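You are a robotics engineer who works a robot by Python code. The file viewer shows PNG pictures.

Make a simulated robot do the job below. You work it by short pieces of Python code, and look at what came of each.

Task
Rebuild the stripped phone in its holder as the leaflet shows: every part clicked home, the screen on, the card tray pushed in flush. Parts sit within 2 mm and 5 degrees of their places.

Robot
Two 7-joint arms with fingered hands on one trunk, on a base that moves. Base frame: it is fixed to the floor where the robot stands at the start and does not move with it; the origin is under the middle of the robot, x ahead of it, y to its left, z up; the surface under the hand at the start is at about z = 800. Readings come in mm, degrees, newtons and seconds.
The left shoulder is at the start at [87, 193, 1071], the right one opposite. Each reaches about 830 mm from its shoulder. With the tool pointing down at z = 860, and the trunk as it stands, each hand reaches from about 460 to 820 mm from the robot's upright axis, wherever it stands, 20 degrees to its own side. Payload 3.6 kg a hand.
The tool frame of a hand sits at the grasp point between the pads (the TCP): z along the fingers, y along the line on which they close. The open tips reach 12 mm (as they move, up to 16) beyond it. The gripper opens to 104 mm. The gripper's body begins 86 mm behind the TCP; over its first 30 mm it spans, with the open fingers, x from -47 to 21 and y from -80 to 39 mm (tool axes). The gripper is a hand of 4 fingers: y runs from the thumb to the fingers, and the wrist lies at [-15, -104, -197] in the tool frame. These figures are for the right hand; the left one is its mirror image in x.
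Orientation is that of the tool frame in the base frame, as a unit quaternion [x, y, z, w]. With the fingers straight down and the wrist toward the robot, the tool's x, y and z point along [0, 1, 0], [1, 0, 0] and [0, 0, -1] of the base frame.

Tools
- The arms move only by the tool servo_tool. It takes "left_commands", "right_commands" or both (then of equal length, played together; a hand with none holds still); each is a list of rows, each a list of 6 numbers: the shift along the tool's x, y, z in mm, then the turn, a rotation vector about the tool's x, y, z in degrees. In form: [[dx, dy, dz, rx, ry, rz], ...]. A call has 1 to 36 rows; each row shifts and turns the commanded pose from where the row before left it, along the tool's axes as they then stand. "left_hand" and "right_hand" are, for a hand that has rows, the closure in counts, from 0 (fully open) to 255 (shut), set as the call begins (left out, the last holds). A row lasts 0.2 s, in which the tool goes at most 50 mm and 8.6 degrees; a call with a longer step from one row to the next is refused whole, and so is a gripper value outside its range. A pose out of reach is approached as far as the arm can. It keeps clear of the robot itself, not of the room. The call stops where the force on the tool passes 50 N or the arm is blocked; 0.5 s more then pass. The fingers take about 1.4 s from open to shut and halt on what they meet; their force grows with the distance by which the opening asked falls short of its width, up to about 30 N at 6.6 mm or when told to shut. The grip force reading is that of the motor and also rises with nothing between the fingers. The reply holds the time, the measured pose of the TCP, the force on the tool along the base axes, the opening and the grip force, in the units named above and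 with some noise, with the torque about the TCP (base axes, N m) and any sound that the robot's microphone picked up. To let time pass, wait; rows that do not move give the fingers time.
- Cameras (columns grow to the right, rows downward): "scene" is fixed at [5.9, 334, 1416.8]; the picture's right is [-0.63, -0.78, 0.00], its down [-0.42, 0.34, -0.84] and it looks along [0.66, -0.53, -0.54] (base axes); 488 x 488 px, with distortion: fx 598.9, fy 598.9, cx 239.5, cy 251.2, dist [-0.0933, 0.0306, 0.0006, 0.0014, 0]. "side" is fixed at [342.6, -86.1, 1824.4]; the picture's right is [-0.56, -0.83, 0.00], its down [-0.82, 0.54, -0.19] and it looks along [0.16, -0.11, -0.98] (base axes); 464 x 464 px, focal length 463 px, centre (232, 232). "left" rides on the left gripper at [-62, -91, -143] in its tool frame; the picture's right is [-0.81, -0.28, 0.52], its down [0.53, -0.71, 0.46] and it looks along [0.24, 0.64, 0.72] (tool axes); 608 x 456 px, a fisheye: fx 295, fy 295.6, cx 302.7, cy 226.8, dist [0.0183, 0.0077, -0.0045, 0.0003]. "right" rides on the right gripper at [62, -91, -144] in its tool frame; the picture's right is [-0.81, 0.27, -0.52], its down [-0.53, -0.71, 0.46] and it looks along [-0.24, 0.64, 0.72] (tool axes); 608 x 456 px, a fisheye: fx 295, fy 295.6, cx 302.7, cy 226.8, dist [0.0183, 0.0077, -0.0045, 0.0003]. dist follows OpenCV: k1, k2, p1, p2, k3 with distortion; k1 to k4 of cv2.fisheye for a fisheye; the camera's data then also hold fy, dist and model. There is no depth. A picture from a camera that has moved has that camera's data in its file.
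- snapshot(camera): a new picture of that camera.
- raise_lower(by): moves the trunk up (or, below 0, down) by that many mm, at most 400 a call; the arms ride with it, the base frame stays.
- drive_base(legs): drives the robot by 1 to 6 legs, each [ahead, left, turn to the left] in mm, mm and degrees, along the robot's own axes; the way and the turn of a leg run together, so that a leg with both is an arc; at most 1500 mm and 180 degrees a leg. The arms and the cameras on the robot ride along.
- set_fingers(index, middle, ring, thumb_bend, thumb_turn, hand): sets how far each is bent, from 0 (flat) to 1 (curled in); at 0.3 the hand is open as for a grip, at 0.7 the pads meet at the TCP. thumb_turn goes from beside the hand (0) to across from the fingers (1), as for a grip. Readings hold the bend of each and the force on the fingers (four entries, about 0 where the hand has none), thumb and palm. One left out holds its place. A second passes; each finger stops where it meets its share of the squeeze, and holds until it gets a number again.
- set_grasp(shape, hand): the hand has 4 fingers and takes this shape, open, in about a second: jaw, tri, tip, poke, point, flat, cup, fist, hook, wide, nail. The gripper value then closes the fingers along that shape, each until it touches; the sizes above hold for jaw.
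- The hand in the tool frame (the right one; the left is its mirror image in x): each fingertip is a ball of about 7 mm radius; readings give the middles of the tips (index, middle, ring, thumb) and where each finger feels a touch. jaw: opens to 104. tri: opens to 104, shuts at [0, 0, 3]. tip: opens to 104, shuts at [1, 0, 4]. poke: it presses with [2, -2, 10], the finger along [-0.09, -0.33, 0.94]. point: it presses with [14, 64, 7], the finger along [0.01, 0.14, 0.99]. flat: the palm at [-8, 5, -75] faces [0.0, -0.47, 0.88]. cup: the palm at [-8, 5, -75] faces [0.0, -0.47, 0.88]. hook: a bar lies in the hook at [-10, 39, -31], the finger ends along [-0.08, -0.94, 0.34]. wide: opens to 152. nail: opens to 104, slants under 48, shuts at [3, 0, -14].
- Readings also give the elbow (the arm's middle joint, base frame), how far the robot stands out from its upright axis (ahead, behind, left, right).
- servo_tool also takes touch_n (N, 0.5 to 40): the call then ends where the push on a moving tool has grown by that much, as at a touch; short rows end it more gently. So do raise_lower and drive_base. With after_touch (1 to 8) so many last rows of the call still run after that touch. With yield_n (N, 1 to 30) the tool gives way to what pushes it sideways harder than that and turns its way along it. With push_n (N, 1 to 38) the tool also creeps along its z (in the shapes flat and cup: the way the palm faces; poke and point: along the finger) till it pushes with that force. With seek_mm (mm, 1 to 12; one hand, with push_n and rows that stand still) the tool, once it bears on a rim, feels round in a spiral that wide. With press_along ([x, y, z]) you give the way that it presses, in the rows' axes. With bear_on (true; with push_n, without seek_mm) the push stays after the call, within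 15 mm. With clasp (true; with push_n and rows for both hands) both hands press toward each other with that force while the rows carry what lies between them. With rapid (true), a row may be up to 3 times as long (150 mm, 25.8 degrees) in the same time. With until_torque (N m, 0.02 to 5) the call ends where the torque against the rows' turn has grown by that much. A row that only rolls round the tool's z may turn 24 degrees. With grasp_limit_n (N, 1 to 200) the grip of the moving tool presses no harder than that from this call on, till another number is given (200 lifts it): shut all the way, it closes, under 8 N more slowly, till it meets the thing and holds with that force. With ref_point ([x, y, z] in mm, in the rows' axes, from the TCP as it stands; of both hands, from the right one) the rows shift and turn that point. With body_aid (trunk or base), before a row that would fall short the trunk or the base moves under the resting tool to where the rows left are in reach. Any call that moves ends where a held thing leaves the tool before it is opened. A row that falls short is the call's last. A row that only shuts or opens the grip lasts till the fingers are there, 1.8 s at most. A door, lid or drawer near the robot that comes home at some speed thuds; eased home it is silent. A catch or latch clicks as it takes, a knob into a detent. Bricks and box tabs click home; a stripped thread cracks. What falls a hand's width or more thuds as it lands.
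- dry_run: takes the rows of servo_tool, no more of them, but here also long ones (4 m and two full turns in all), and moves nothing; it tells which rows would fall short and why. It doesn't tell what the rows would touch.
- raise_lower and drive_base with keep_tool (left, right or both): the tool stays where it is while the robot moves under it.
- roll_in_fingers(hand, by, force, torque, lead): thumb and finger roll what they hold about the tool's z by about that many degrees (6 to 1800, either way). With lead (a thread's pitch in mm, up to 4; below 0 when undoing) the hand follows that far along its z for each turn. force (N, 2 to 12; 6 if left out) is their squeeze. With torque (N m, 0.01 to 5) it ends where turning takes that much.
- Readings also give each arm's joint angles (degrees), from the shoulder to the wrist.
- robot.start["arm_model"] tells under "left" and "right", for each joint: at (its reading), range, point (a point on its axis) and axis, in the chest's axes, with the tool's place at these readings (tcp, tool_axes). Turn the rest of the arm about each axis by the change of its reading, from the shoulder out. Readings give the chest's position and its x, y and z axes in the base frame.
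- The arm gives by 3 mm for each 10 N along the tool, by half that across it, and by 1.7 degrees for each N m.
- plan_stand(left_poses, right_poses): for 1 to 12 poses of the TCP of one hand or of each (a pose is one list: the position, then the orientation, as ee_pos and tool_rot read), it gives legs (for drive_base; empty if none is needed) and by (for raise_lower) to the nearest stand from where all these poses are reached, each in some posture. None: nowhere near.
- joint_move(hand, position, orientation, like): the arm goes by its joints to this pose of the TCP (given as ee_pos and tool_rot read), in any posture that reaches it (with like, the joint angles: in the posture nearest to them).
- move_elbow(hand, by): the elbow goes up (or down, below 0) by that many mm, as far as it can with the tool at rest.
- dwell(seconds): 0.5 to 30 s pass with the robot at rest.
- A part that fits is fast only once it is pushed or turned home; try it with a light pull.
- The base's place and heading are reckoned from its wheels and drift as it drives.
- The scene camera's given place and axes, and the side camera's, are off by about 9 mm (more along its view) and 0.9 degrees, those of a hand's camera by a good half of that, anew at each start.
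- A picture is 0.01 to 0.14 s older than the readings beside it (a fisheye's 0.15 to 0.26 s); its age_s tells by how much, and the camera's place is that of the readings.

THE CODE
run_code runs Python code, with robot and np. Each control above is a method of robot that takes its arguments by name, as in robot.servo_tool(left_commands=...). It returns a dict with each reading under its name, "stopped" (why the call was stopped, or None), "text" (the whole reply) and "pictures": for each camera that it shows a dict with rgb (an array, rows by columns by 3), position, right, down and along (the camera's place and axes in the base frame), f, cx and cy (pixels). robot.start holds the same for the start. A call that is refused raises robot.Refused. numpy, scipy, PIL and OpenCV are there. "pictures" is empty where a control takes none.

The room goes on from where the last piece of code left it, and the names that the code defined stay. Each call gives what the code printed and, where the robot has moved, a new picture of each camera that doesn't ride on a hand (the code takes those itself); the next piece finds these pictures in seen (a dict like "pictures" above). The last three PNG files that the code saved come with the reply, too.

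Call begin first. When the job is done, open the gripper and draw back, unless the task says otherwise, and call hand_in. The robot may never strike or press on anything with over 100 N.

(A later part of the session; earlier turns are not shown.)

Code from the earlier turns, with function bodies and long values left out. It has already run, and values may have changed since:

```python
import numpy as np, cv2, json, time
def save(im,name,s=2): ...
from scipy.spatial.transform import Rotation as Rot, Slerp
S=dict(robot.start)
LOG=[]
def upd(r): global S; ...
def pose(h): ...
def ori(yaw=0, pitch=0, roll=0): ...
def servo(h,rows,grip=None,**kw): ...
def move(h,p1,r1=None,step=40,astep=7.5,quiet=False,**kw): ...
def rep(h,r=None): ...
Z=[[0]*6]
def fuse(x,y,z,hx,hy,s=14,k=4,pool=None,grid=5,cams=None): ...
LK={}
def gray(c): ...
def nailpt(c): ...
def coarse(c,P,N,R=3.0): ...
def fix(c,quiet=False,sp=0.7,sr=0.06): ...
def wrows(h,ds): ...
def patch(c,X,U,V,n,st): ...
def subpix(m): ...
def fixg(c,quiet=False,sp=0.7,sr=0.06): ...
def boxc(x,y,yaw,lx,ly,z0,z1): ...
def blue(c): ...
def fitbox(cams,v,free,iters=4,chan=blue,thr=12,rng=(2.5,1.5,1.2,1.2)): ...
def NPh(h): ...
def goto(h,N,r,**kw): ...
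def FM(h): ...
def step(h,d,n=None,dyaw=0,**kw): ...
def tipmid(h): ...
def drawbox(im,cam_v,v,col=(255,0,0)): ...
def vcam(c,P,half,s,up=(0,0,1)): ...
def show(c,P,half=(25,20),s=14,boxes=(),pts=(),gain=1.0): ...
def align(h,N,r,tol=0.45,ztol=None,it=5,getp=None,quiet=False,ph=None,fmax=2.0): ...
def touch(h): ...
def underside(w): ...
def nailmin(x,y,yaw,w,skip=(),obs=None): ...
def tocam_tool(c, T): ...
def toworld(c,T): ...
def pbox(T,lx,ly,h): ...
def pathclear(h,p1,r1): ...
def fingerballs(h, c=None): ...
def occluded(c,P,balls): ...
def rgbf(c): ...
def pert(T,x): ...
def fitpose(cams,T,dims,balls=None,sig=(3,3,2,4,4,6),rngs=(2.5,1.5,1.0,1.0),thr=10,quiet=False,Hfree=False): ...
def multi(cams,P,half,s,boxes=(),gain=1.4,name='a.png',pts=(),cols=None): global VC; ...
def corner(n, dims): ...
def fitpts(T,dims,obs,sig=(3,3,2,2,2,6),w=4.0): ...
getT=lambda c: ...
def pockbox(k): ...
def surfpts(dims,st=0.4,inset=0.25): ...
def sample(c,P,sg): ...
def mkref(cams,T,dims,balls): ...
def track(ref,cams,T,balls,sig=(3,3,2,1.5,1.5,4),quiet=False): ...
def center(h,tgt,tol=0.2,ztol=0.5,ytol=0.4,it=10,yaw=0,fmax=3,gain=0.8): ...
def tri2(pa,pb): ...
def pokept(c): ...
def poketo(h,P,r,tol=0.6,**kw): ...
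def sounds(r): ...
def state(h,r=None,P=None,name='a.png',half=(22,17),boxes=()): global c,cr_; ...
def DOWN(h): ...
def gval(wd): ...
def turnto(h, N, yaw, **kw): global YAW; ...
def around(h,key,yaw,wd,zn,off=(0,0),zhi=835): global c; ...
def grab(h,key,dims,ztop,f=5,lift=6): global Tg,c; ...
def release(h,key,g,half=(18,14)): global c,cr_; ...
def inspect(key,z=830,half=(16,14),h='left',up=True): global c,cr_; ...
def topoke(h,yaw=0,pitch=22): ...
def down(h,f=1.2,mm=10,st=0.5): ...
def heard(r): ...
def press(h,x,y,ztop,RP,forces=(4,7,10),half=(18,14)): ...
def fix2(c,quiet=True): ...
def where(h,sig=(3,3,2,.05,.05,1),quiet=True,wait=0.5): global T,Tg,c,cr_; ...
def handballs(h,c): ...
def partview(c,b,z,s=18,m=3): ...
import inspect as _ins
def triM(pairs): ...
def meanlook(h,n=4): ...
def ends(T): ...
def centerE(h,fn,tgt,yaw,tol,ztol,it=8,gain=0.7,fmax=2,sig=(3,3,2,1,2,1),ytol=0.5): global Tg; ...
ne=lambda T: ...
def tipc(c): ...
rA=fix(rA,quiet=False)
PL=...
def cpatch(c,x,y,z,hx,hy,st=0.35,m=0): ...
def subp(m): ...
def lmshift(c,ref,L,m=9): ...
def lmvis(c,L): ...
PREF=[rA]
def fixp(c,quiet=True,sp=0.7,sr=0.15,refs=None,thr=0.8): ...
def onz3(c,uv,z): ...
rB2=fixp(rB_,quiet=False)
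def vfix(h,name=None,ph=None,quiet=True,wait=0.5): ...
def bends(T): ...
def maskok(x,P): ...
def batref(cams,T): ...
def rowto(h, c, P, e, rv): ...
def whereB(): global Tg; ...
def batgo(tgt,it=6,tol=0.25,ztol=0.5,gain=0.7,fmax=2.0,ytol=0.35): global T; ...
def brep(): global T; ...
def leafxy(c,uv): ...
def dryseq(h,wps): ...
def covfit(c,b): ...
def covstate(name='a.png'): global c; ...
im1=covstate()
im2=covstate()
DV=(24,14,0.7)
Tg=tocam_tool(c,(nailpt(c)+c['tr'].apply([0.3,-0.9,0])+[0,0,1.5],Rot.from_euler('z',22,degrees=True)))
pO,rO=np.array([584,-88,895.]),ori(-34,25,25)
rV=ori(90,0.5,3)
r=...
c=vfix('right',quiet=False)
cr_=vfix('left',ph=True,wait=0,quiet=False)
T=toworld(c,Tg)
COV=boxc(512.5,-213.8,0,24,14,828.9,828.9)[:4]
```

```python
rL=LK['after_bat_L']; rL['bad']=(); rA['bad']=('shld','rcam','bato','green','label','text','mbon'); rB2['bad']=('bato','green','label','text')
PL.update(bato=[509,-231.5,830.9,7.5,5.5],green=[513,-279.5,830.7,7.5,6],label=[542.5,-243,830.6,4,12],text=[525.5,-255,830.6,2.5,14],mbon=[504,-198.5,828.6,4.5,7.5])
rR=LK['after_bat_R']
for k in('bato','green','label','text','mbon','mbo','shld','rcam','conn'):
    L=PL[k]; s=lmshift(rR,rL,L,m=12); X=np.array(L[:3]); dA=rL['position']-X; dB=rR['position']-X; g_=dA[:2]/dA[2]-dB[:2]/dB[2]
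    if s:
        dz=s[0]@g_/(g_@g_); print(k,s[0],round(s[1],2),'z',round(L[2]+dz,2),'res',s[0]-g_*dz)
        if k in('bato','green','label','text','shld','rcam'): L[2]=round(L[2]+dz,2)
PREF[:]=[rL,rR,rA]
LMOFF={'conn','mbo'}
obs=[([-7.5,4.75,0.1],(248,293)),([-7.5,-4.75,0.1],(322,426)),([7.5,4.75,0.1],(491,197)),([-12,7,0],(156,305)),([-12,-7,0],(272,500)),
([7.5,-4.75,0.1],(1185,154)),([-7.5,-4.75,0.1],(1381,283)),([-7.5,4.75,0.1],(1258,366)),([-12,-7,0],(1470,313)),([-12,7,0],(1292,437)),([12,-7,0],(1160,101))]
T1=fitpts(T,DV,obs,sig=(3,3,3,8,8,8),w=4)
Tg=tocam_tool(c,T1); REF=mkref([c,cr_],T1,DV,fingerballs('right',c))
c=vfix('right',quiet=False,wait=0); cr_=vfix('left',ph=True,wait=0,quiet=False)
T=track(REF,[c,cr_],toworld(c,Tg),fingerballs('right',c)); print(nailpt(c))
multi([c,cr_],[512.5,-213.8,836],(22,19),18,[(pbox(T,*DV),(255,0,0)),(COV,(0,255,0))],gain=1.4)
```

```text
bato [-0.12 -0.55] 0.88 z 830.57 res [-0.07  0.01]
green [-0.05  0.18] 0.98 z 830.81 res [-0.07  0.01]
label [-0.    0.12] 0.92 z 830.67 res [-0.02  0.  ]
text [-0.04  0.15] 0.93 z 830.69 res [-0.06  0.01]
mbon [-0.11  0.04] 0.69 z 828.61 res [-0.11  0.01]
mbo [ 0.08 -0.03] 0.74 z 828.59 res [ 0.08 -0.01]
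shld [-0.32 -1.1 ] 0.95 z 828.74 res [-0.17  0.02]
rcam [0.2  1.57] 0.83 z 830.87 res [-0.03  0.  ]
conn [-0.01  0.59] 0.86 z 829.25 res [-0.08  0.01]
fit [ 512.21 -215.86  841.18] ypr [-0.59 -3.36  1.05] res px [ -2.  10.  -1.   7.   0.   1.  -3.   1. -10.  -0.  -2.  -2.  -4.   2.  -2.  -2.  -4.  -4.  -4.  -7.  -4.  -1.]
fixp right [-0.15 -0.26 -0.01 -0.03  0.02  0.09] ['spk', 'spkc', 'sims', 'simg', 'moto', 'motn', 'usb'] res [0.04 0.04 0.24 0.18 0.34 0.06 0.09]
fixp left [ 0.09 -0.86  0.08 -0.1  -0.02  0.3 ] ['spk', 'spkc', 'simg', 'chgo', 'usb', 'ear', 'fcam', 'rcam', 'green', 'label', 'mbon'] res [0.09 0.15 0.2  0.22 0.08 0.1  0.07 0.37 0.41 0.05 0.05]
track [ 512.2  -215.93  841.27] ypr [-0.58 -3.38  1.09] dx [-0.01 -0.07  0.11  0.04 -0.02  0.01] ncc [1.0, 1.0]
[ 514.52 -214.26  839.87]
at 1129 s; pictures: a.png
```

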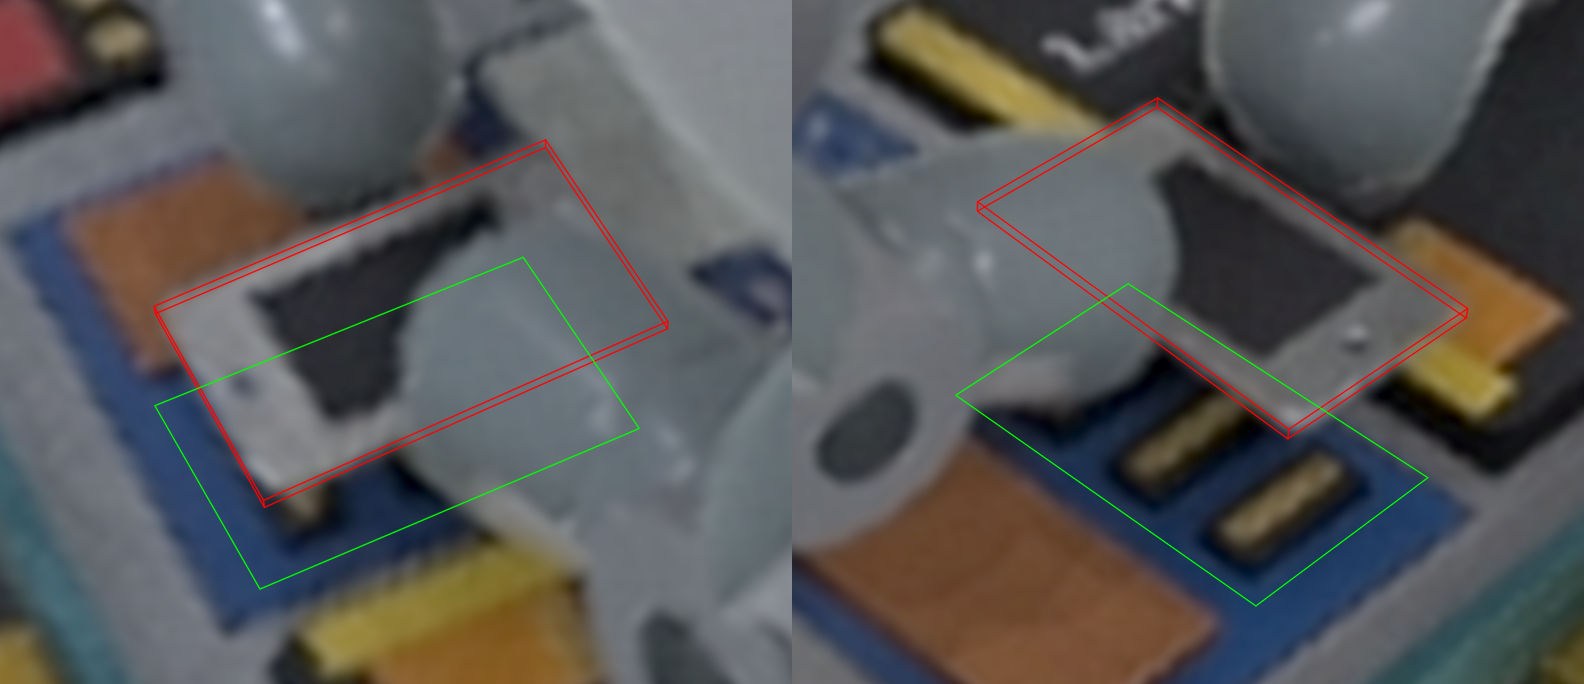

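```python
def whereG(h,sig=(2,2,2,1.5,1.5,2)):
    global Tg
    T=where(h,sig=sig); Tg=tocam_tool(c,T); return T
def partgo(h,tgt,ypr=(0,0,0),it=6,tol=0.25,ztol=0.5,gain=0.7,fmax=2.0,ytol=0.5,ptol=1.2,fn=lambda T:T[0],st=2):
    global T
    for i in range(it+1):
        T=whereG(h); P=fn(T); e=np.array(tgt)-P; a=T[1].as_euler('ZYX',degrees=True); da=np.array([0 if y is None else y-x for x,y in zip(a,ypr)])
        print(i,'err',e,'ypr',a,'nail',nailpt(c)[2].round(1),'w',S[h+'_width'],'F',FM(h))
        if (np.abs(e[:2]).max()<tol and abs(e[2])<ztol and abs(da[0])<ytol and np.abs(da[1:]).max()<ptol) or i==it or np.linalg.norm(FM(h))>fmax: break
        rv=np.where(np.abs(da)>[ytol*.5,ptol*.6,ptol*.6],da*0.7,0)[::-1]
        row=rowto(h,c,P,e*(gain if np.linalg.norm(e)<2 else 0.9),rv); n=int(np.ceil(max(np.linalg.norm(row[:3])/st,np.abs(rv).max()/2,1)))
        r=servo(h,[[float(x)/n for x in row]]*n)
        if r['stopped']: print(r['stopped'])
    return T
T=partgo('right',[512.2,-213.6,835.5],(0,-1,-2),it=3,tol=0.6,ztol=0.8)
T=partgo('right',[512.2,-213.6,833.0],(0,-1,-2),it=6,tol=0.3,ztol=0.5)
print(S['right_joint angles'],S['right_finger forces'])
multi([c,cr_],[512.5,-213.8,831],(22,19),18,[(pbox(T,*DV),(255,0,0)),(COV,(0,255,0))],gain=1.4)
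```

```text
0 err [ 0.06  2.35 -5.67] ypr [-0.84 -3.33  0.97] nail 839.8 w 8.3 F [-0.17 -0.22 -0.22]
1 err [ 0.84  2.43 -1.97] ypr [-1.06 -1.84 -0.66] nail 836.0 w 8.3 F [0.25 0.36 0.11]
2 err [ 0.27  2.98 -1.23] ypr [-1.14 -1.45 -0.62] nail 835.6 w 8.3 F [ 0.13 -0.18  0.31]
3 err [ 1.33  3.34 -1.3 ] ypr [-1.3  -1.88 -0.97] nail 835.5 w 8.3 F [-0.25 -0.14 -0.17]
0 err [ 1.46  3.22 -3.7 ] ypr [-1.19 -1.81 -1.03] nail 835.5 w 8.3 F [ 0.22 -0.21  0.09]
1 err [ 1.39  4.62 -1.74] ypr [-0.42 -2.13 -1.1 ] nail 833.5 w 8.3 F [ 0.22 -0.39 -0.17]
2 err [ 0.62  6.72 -1.48] ypr [-1.01 -2.21 -1.77] nail 832.8 w 8.3 F [ 0.56 -0.19 -0.14]
3 err [ 0.56  6.67 -1.63] ypr [-0.68 -2.38 -1.73] nail 833.0 w 8.3 F [-0.42  0.22 -0.48]
4 err [-0.78  8.05 -0.8 ] ypr [-1.3  -1.84 -1.78] nail 832.4 w 8.3 F [ 0.69 -0.06  0.31]
5 err [-1.44  7.87 -1.29] ypr [ 2.76 -1.62  2.9 ] nail 832.6 w 9.1 F [-0.05  0.06 -0.19]
6 err [ 1.19  7.67 -0.88] ypr [ 2.6  -1.83  1.43] nail 832.4 w 8.9 F [ 0.31 -0.17  0.01]
[-60.0, 146.7, 90.4, 90.0, -70.2, 62.4, 143.2] [5.4, 0.1, 0.1, 0.1, 5.5, 0.0]
at 1141 s; pictures: scene, side, a.png
```

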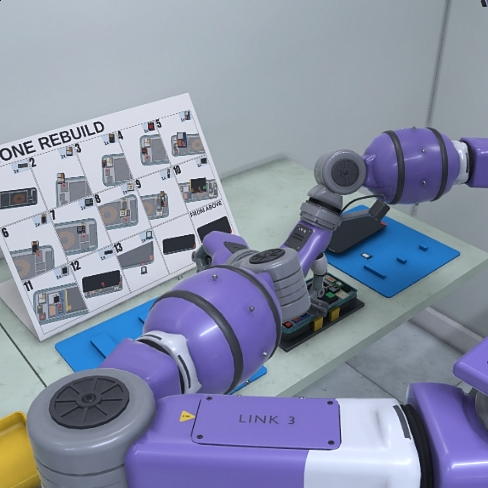

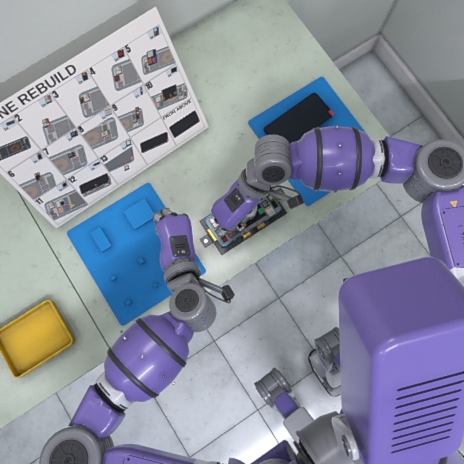

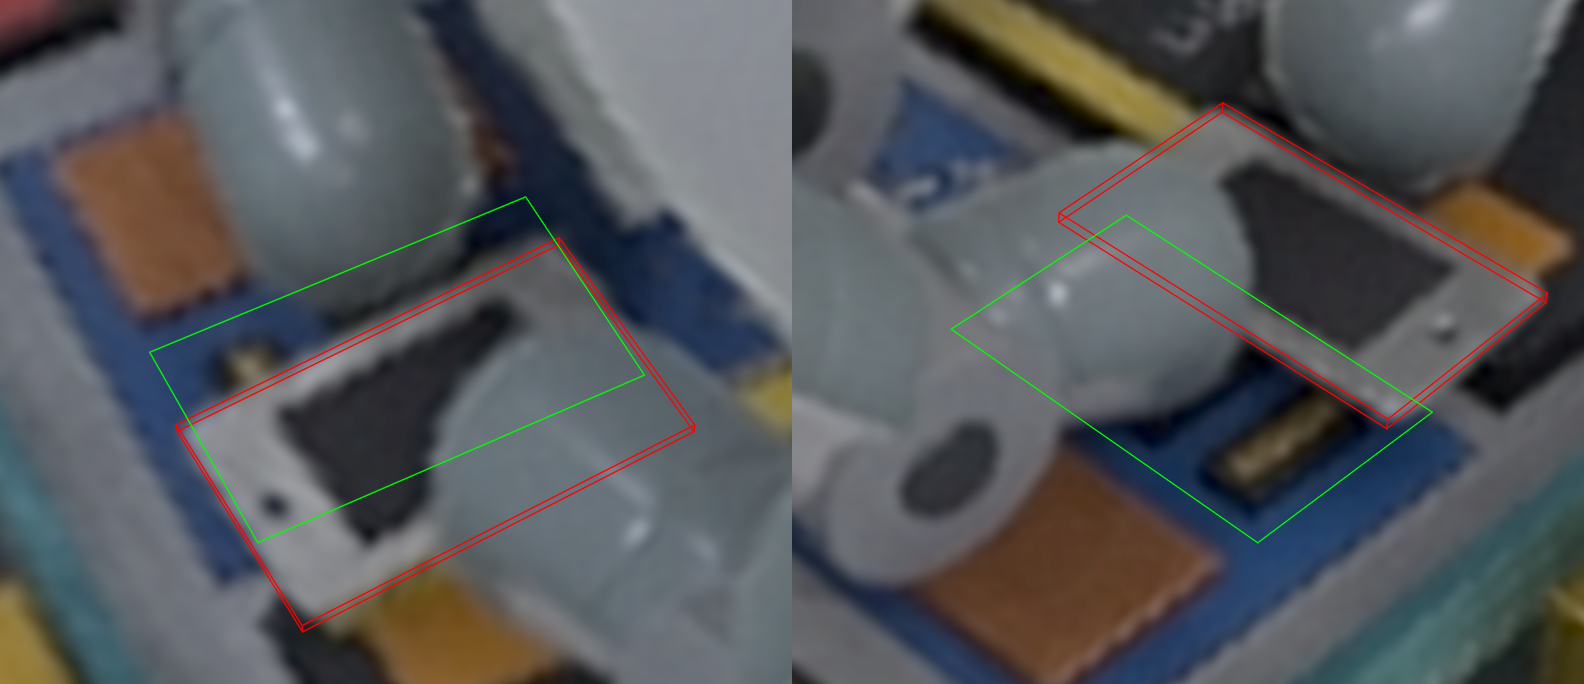

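```python
print(type(LOG),len(LOG)); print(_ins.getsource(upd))
for t in LOG[-7:]: print(t if isinstance(t,str) else t.get('text',t)); print('---')
```

```text
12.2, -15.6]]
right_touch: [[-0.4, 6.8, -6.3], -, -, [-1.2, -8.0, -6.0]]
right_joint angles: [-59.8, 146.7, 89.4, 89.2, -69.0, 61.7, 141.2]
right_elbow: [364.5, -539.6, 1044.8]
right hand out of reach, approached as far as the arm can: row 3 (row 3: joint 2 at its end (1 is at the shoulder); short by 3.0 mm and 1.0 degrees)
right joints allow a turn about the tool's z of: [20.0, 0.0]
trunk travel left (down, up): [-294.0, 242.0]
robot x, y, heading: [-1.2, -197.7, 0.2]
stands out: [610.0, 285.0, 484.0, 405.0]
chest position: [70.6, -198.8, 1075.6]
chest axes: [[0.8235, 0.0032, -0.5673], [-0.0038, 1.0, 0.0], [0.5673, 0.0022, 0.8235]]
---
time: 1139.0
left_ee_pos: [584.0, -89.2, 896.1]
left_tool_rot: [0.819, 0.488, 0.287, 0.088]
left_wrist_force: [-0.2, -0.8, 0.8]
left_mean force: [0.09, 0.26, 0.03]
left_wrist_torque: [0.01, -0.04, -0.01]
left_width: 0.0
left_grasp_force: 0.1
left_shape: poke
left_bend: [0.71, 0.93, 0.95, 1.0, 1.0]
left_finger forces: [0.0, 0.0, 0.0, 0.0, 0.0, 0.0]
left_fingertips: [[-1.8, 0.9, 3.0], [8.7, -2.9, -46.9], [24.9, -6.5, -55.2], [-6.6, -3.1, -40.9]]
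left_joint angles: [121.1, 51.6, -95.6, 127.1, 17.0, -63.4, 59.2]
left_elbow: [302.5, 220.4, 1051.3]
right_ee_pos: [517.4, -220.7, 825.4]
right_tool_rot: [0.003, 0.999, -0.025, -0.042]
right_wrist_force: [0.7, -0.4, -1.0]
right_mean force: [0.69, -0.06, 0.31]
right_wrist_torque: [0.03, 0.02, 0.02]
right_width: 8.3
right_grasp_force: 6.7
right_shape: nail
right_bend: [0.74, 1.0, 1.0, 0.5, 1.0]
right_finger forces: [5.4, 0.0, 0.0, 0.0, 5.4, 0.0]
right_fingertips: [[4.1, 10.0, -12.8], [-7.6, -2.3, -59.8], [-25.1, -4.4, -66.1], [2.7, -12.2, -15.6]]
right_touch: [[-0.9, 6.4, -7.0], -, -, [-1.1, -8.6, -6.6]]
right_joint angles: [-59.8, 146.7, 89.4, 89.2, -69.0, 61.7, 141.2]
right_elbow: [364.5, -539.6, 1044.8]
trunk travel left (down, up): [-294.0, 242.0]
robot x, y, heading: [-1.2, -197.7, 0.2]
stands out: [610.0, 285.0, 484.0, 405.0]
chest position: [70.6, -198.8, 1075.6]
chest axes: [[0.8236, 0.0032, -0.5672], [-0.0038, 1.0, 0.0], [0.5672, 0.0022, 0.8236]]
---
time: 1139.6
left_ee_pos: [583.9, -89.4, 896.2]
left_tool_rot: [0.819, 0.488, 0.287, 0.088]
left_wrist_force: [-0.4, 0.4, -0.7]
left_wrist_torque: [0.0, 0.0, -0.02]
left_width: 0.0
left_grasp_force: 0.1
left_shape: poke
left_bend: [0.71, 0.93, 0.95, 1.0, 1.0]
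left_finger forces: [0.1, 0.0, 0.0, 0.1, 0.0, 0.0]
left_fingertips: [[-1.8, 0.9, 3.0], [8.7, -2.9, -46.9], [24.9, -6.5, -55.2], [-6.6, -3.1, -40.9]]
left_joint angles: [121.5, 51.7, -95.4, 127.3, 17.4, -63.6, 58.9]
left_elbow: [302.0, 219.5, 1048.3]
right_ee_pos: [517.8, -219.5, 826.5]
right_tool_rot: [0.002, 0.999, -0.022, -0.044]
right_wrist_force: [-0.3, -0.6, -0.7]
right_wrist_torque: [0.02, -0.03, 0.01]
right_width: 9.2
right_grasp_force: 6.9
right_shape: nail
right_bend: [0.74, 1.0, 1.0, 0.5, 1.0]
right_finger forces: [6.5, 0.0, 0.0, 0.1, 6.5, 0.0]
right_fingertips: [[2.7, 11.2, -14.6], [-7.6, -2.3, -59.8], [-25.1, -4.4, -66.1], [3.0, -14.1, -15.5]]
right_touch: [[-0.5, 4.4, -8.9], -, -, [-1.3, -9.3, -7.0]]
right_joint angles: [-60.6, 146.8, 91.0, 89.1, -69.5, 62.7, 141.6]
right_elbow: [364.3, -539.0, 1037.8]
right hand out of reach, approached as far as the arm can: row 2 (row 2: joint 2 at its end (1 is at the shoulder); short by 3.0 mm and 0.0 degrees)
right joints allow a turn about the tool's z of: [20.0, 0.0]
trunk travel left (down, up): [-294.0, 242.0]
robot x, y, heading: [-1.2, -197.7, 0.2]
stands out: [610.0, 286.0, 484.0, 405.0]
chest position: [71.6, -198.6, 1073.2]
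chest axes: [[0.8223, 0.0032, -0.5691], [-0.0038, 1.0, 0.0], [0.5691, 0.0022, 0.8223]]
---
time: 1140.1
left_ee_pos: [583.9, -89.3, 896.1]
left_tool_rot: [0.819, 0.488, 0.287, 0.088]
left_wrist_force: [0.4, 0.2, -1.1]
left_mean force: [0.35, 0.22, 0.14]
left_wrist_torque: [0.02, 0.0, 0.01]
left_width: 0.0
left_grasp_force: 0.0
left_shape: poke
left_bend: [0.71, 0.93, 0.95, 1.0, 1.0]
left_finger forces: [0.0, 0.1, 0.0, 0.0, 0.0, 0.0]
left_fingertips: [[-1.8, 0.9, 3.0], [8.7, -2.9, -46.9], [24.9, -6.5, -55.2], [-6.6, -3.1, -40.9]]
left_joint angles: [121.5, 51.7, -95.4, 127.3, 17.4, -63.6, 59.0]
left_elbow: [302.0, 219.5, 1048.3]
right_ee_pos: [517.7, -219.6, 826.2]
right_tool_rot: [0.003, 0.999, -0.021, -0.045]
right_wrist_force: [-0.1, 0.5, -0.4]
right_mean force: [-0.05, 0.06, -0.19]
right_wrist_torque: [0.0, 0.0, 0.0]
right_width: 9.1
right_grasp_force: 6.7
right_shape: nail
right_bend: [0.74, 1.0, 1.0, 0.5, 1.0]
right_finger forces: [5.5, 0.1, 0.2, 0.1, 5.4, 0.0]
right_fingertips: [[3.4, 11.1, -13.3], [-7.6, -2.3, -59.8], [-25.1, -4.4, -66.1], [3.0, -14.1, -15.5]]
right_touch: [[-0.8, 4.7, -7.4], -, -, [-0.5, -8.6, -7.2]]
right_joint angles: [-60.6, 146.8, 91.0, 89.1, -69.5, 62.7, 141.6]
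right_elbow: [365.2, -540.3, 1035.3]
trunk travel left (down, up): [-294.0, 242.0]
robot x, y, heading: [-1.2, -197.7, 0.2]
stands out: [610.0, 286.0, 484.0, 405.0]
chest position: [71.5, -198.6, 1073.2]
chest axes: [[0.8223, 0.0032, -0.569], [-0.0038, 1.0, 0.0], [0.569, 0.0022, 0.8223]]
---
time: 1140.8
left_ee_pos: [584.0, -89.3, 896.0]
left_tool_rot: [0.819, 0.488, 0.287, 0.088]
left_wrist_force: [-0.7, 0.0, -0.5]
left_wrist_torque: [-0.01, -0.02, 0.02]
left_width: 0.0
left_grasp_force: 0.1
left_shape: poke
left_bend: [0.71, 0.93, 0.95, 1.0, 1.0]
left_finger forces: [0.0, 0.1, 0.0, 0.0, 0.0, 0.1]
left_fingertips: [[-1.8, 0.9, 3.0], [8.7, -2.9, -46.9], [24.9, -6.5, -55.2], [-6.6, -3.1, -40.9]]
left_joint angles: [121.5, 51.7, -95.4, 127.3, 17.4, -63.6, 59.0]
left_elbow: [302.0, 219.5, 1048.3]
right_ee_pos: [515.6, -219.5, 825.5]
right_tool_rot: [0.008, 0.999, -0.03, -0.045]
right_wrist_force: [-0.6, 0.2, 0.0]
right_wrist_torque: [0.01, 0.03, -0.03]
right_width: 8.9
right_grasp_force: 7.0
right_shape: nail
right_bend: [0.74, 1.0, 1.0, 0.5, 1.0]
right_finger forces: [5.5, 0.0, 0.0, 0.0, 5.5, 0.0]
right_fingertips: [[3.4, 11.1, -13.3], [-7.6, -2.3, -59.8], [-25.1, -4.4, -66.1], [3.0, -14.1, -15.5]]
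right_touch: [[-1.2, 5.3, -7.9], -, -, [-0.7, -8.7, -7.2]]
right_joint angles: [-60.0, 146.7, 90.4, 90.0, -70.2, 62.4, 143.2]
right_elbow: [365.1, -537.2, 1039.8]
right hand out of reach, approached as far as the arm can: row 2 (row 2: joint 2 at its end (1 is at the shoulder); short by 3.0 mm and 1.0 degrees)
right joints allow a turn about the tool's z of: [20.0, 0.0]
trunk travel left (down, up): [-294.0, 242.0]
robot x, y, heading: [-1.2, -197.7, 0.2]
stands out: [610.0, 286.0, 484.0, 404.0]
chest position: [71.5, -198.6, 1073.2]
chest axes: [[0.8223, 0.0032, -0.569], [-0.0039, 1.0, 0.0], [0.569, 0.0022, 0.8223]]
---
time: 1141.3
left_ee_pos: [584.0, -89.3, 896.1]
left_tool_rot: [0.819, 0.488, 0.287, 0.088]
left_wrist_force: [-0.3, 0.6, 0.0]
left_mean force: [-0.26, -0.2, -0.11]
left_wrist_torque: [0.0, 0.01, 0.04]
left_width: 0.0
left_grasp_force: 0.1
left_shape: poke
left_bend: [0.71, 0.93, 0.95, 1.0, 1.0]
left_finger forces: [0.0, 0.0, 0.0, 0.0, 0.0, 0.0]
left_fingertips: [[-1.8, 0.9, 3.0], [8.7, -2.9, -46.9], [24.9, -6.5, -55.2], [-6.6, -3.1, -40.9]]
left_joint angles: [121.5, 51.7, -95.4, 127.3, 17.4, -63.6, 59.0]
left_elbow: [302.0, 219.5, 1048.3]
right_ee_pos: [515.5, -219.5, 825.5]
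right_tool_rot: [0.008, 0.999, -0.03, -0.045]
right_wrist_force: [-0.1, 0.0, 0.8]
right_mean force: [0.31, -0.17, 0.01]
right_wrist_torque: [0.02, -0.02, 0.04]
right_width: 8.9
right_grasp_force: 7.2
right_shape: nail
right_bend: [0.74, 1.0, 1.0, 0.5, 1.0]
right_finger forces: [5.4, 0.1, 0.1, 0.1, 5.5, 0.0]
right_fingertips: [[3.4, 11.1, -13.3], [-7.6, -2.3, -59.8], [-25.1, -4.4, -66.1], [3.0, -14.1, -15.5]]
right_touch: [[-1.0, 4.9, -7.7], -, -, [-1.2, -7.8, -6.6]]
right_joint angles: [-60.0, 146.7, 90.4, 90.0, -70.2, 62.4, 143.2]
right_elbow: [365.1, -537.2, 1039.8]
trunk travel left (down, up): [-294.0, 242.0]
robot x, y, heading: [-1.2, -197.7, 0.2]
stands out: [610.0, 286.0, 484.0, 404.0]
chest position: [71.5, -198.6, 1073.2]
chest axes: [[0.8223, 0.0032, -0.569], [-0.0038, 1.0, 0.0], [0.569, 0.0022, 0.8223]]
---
at 1141 s; pictures: none, as the robot has not moved
```

```python
r=step('right',[0,-4,10],n=5); rep('right',r); print(S['right_joint angles'],S['right_elbow'])
r=upd(robot.move_elbow(hand='right',by=40)); rep('right',r); print(S['right_joint angles'],S['right_elbow'],S['right_width'],S['right_finger forces'])
```

```text
right t 1142.8 p [ 515.  -222.9  835.5] ypr [89.2 -3.5  5.1] F [0.1, 0.0, 0.0] w 8.8 g 7.6 stop None ["right joints allow a turn about the tool's z of: [20.0, 0.0]"]
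[-52.9, 146.5, 81.7, 90.3, -63.0, 58.2, 140.7] [366.4, -537.9, 1069.5]
right t 1143.4 p [ 515.1 -222.7  835.7] ypr [89.2 -3.5  5. ] F [-0.1, 0.6, -0.5] w 8.8 g 7.1 stop None ['right hand out of reach, approached as far as the arm can: row 1']
[-50.9, 146.6, 79.6, 90.5, -61.3, 57.1, 140.1] [365.3, -538.2, 1075.8] 8.8 [6.3, 0.0, 0.1, 0.0, 6.4, 0.0]
at 1143 s; pictures: scene, side
```

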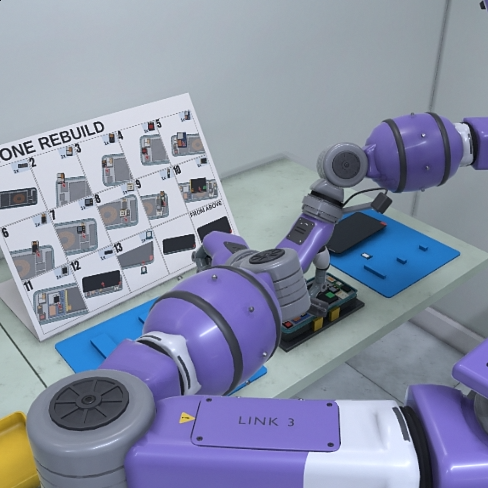

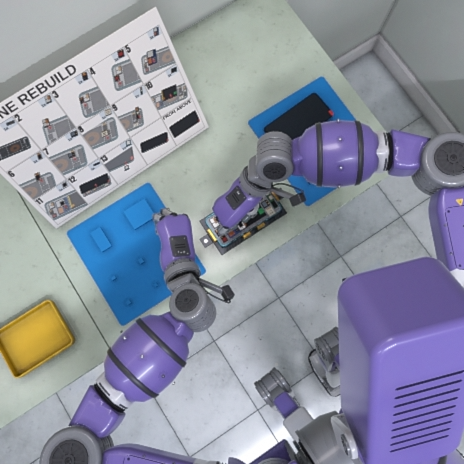

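```python
c=vfix('right'); N=nailpt(c); p,r0=pose('right'); N0=p+r0.apply(NPh('right'))
rV=ori(90.3,3.5,4.5)
r=goto('right',N0+[0,9,-3],rV,step=2,astep=1.5); print(S['right_joint angles'],S['right_width'])
T=whereG('right',sig=(3,3,3,3,3,3)); print(T[0],T[1].as_euler('ZYX',degrees=True),nailpt(c))
multi([c,cr_],[512.5,-213.8,835],(22,19),18,[(pbox(T,*DV),(255,0,0)),(COV,(0,255,0))],gain=1.4)
```

```text
right t 1145.4 p [ 515.2 -214.5  831.7] ypr [90.2  3.8  4.4] F [0.6, -1.3, -0.3] w 8.8 g 7.0 stop None ["right joints allow a turn about the tool's z of: [20.0, -10.0]"]
[-54.8, 144.3, 82.1, 91.1, -58.2, 53.2, 134.1] 8.8
[ 510.4  -215.85  839.68] [-1.96 -2.96  3.86] [ 512.85 -214.02  838.21]
at 1146 s; pictures: scene, side, a.png
```

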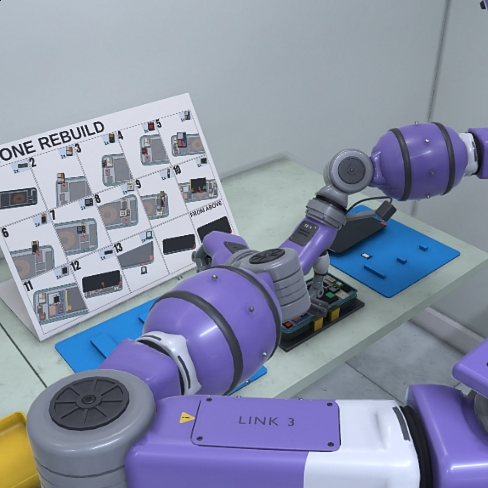

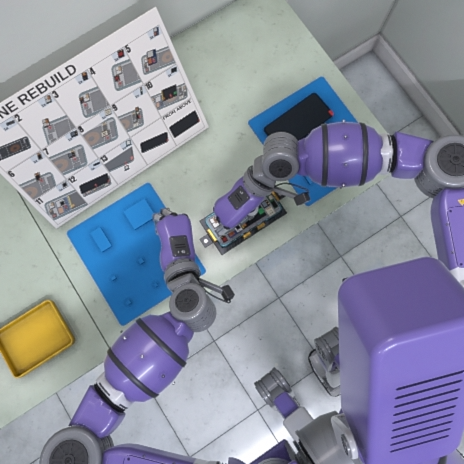

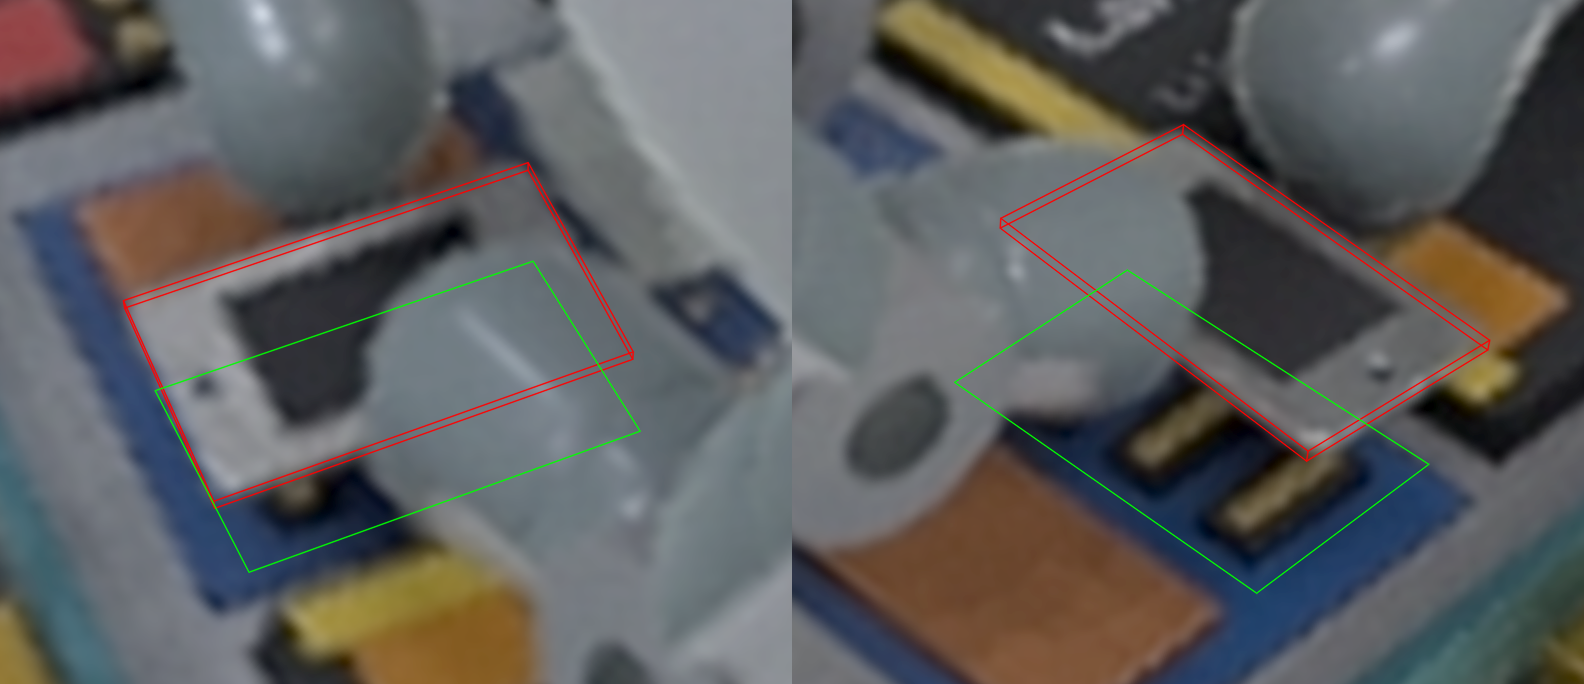

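```python
T=partgo('right',[512.2,-213.7,836.0],(0,None,2.3),it=3,tol=0.6,ztol=0.8); print(S['right_joint angles'])
T=partgo('right',[512.2,-213.7,833.4],(0,None,None),it=6,tol=0.3,ztol=0.45,ytol=0.8,fmax=1.5)
print(S['right_joint angles'],S['right_finger forces'],touch('right'))
multi([c,cr_],[512.5,-213.8,831],(22,19),18,[(pbox(T,*DV),(255,0,0)),(COV,(0,255,0))],gain=1.4)
```

```text
0 err [ 1.78  2.17 -3.67] ypr [-1.91 -2.94  3.67] nail 838.2 w 8.8 F [ 0.02 -0.06 -0.06]
1 err [ 0.49 -1.73 -1.03] ypr [ 0.   -2.73  2.73] nail 835.5 w 8.8 F [-0.04  0.03 -0.29]
2 err [-0.17 -1.12 -0.04] ypr [ 0.25 -2.67  2.67] nail 834.5 w 8.8 F [-0.02 -0.04  0.1 ]
3 err [-0.36 -0.04  0.13] ypr [ 4.71 -3.51  2.63] nail 834.6 w 8.8 F [-0.09 -0.23 -0.14]
[-54.8, 145.6, 81.8, 89.7, -57.9, 54.1, 132.7]
0 err [-0.34 -0.07 -2.44] ypr [ 5.03 -3.8   2.55] nail 834.5 w 8.8 F [ 0.26  0.29 -0.11]
1 err [-0.53  1.3  -0.37] ypr [ 1.63 -3.21  1.63] nail 832.3 w 8.8 F [-0.09  0.1  -0.14]
2 err [ 0.43  0.76 -0.12] ypr [-0.58 -3.18  3.46] nail 832.1 w 8.7 F [ 0.37 -0.18 -0.02]
3 err [-0.24  0.1  -0.24] ypr [-0.87 -3.16  3.93] nail 832.3 w 8.7 F [0.17 0.05 0.29]
4 err [-0.36  0.16 -0.18] ypr [-0.42 -3.2   4.16] nail 832.2 w 8.7 F [ 0.15  0.25 -0.05]
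5 err [0.03 0.03 0.29] ypr [-5.56 -2.24  3.55] nail 831.5 w 8.8 F [-0.21 -0.31 -0.38]
6 err [ 0.62 -1.5   0.16] ypr [-2.13 -2.09  3.58] nail 831.8 w 8.8 F [-0.06  0.08  0.07]
[-54.7, 146.0, 81.1, 89.3, -57.2, 53.8, 131.8] [6.0, 0.0, 0.0, 0.0, 6.0, 0.1] ['right_touch: [[-1.4, 6.4, -8.0], -, -, [-0.8, -7.7, -7.6]]']
at 1157 s; pictures: scene, side, a.png
```

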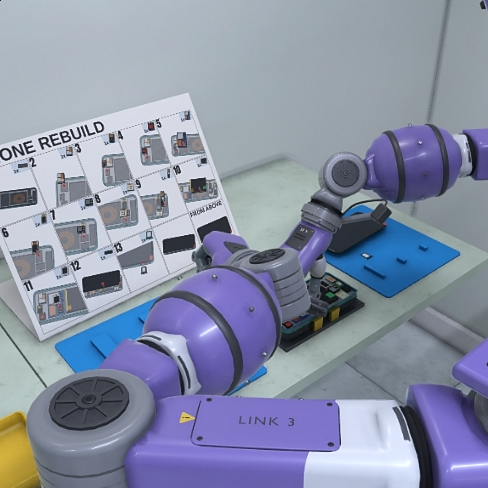

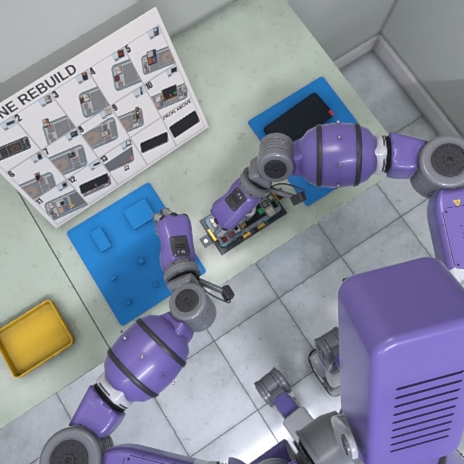

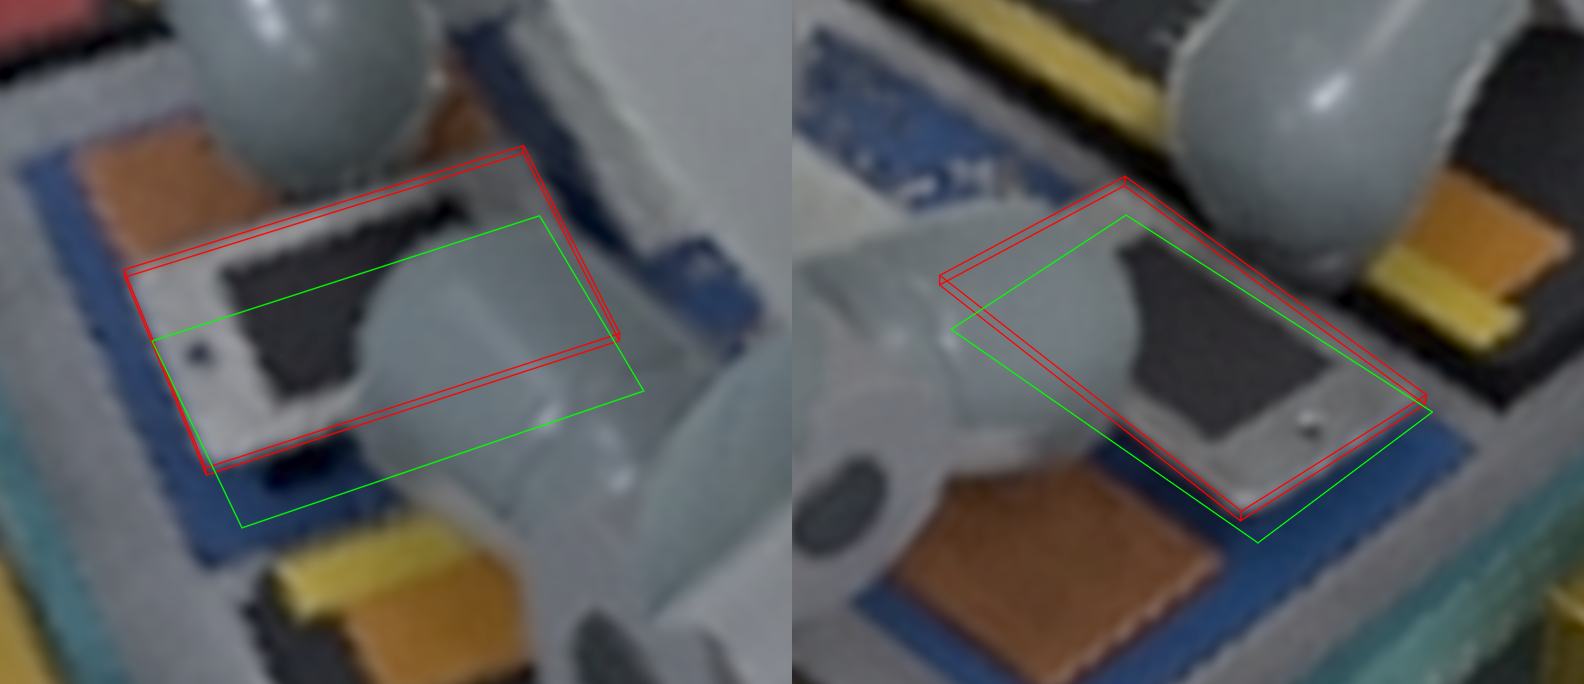

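```python
tg=np.array([512.3,-213.7,833.0])
T=partgo('right',tg,(0,None,None),it=10,tol=0.35,ztol=0.55,ytol=1.2,fmax=1.8,gain=0.6)
e=tg-T[0]; yaw=T[1].as_euler('ZYX',degrees=True)[0]
multi([c,cr_],[512.5,-213.8,831],(22,19),18,[(pbox(T,*DV),(255,0,0)),(COV,(0,255,0))],gain=1.4,name='b.png')
if np.abs(e[:2]).max()<0.5 and abs(yaw)<1.5:
    r=servo('right',Z*3,grip=gval(15)); print('released',S['right_width'],S['right_finger forces'],sounds(r))
    c=vfix('right'); cr_=vfix('left',ph=True,wait=0)
    multi([c,cr_],[512.5,-213.8,830],(22,19),18,[(COV+[0,0,0.8],(0,255,0))],gain=1.4)
```

```text
0 err [-0.03 -0.99 -0.09] ypr [ 2.76 -2.85  3.73] nail 831.9 w 8.8 F [ 0.4   0.28 -0.05]
1 err [-0.28 -1.21 -0.29] ypr [ 1.41 -3.32  3.55] nail 832.0 w 8.8 F [-0.15 -0.13  0.32]
2 err [-0.24  0.25 -0.14] ypr [ 0.37 -3.26  3.73] nail 831.9 w 8.8 F [ 0.06 -0.24 -0.07]
released 16.3 [0.0, 0.0, 0.0, 0.0, 0.0, 0.0] []
at 1161 s; pictures: scene, side, b.png, a.png
```

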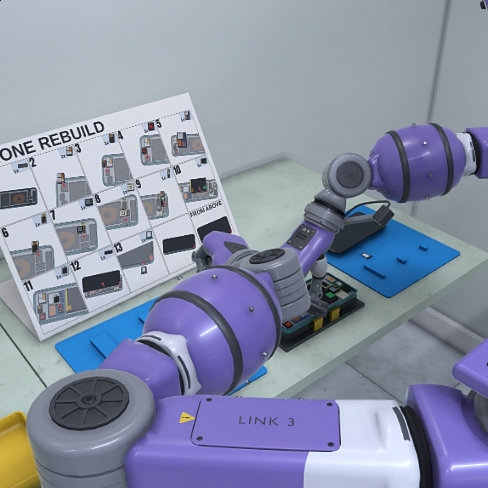

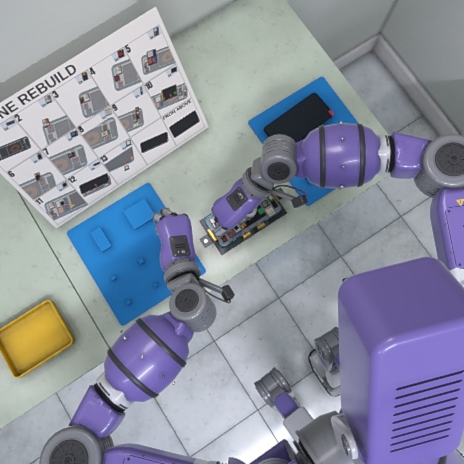

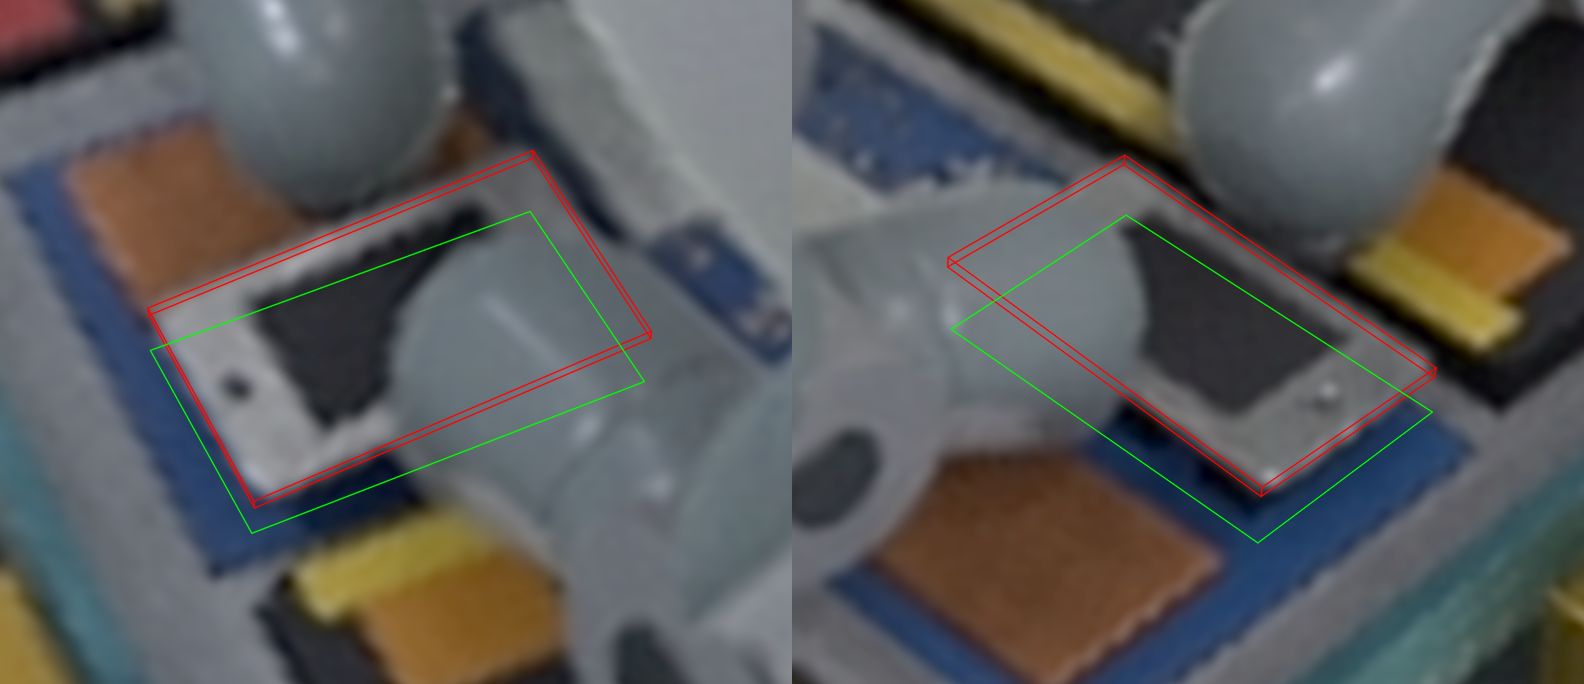

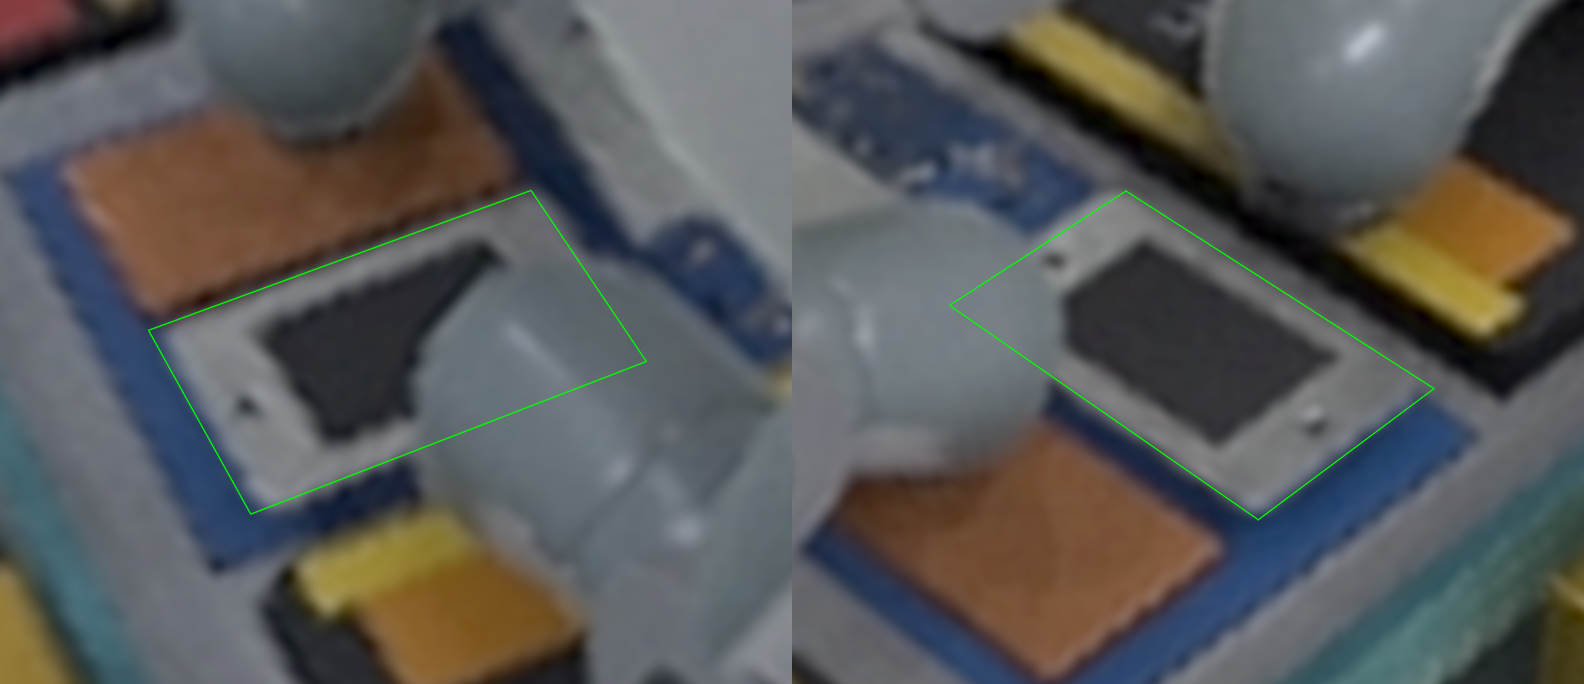

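```python
step('right',[0,-4,22],n=4)
goto('right',[545,-380,880],ori(75),quiet=True)
pR,rR=np.array([650,-340,886.]),ori(54,26,-20)
print(pathclear('right',pR,rR)); move('right',pR,rR,quiet=True)
print(pathclear('left',[570,-165,855],ori(0)))
move('left',[570,-165,855],ori(0),quiet=True)
c=vfix('left',ph=True,quiet=False); cr_=vfix('right',ph=True,wait=0,quiet=False)
save(np.hstack([fuse(512.5,-213.8,829.8,17,13,24,cams=[x]) for x in(c,cr_)]),'a.png',1)
```

```text
(135, (101, 848), 'every row is in reach')
(93, (123, 841), 'every row is in reach')
fixp left [ 0.11 -0.7   0.38 -0.04  0.06  0.41] ['spk', 'spkc', 'sims', 'simg', 'moto', 'motn', 'chgo', 'usb', 'ear', 'shld', 'rcam', 'bato', 'green', 'label', 'text', 'mbon'] res [0.03 0.04 0.07 0.04 0.07 0.02 0.12 0.04 0.06 0.01 0.03 0.04 0.09 0.01 0.04 0.07]
fixp right [ 0.15  0.29  0.26 -0.09 -0.13  0.34] ['spk', 'spkc', 'simg', 'moto', 'motn', 'chgo', 'usb', 'ear', 'fcam', 'shld', 'rcam', 'bato', 'green', 'label', 'text'] res [0.01 0.01 0.03 0.05 0.04 0.01 0.1  0.11 0.08 0.13 0.14 0.   0.03 0.03 0.04]
at 1169 s; pictures: scene, side, a.png
```

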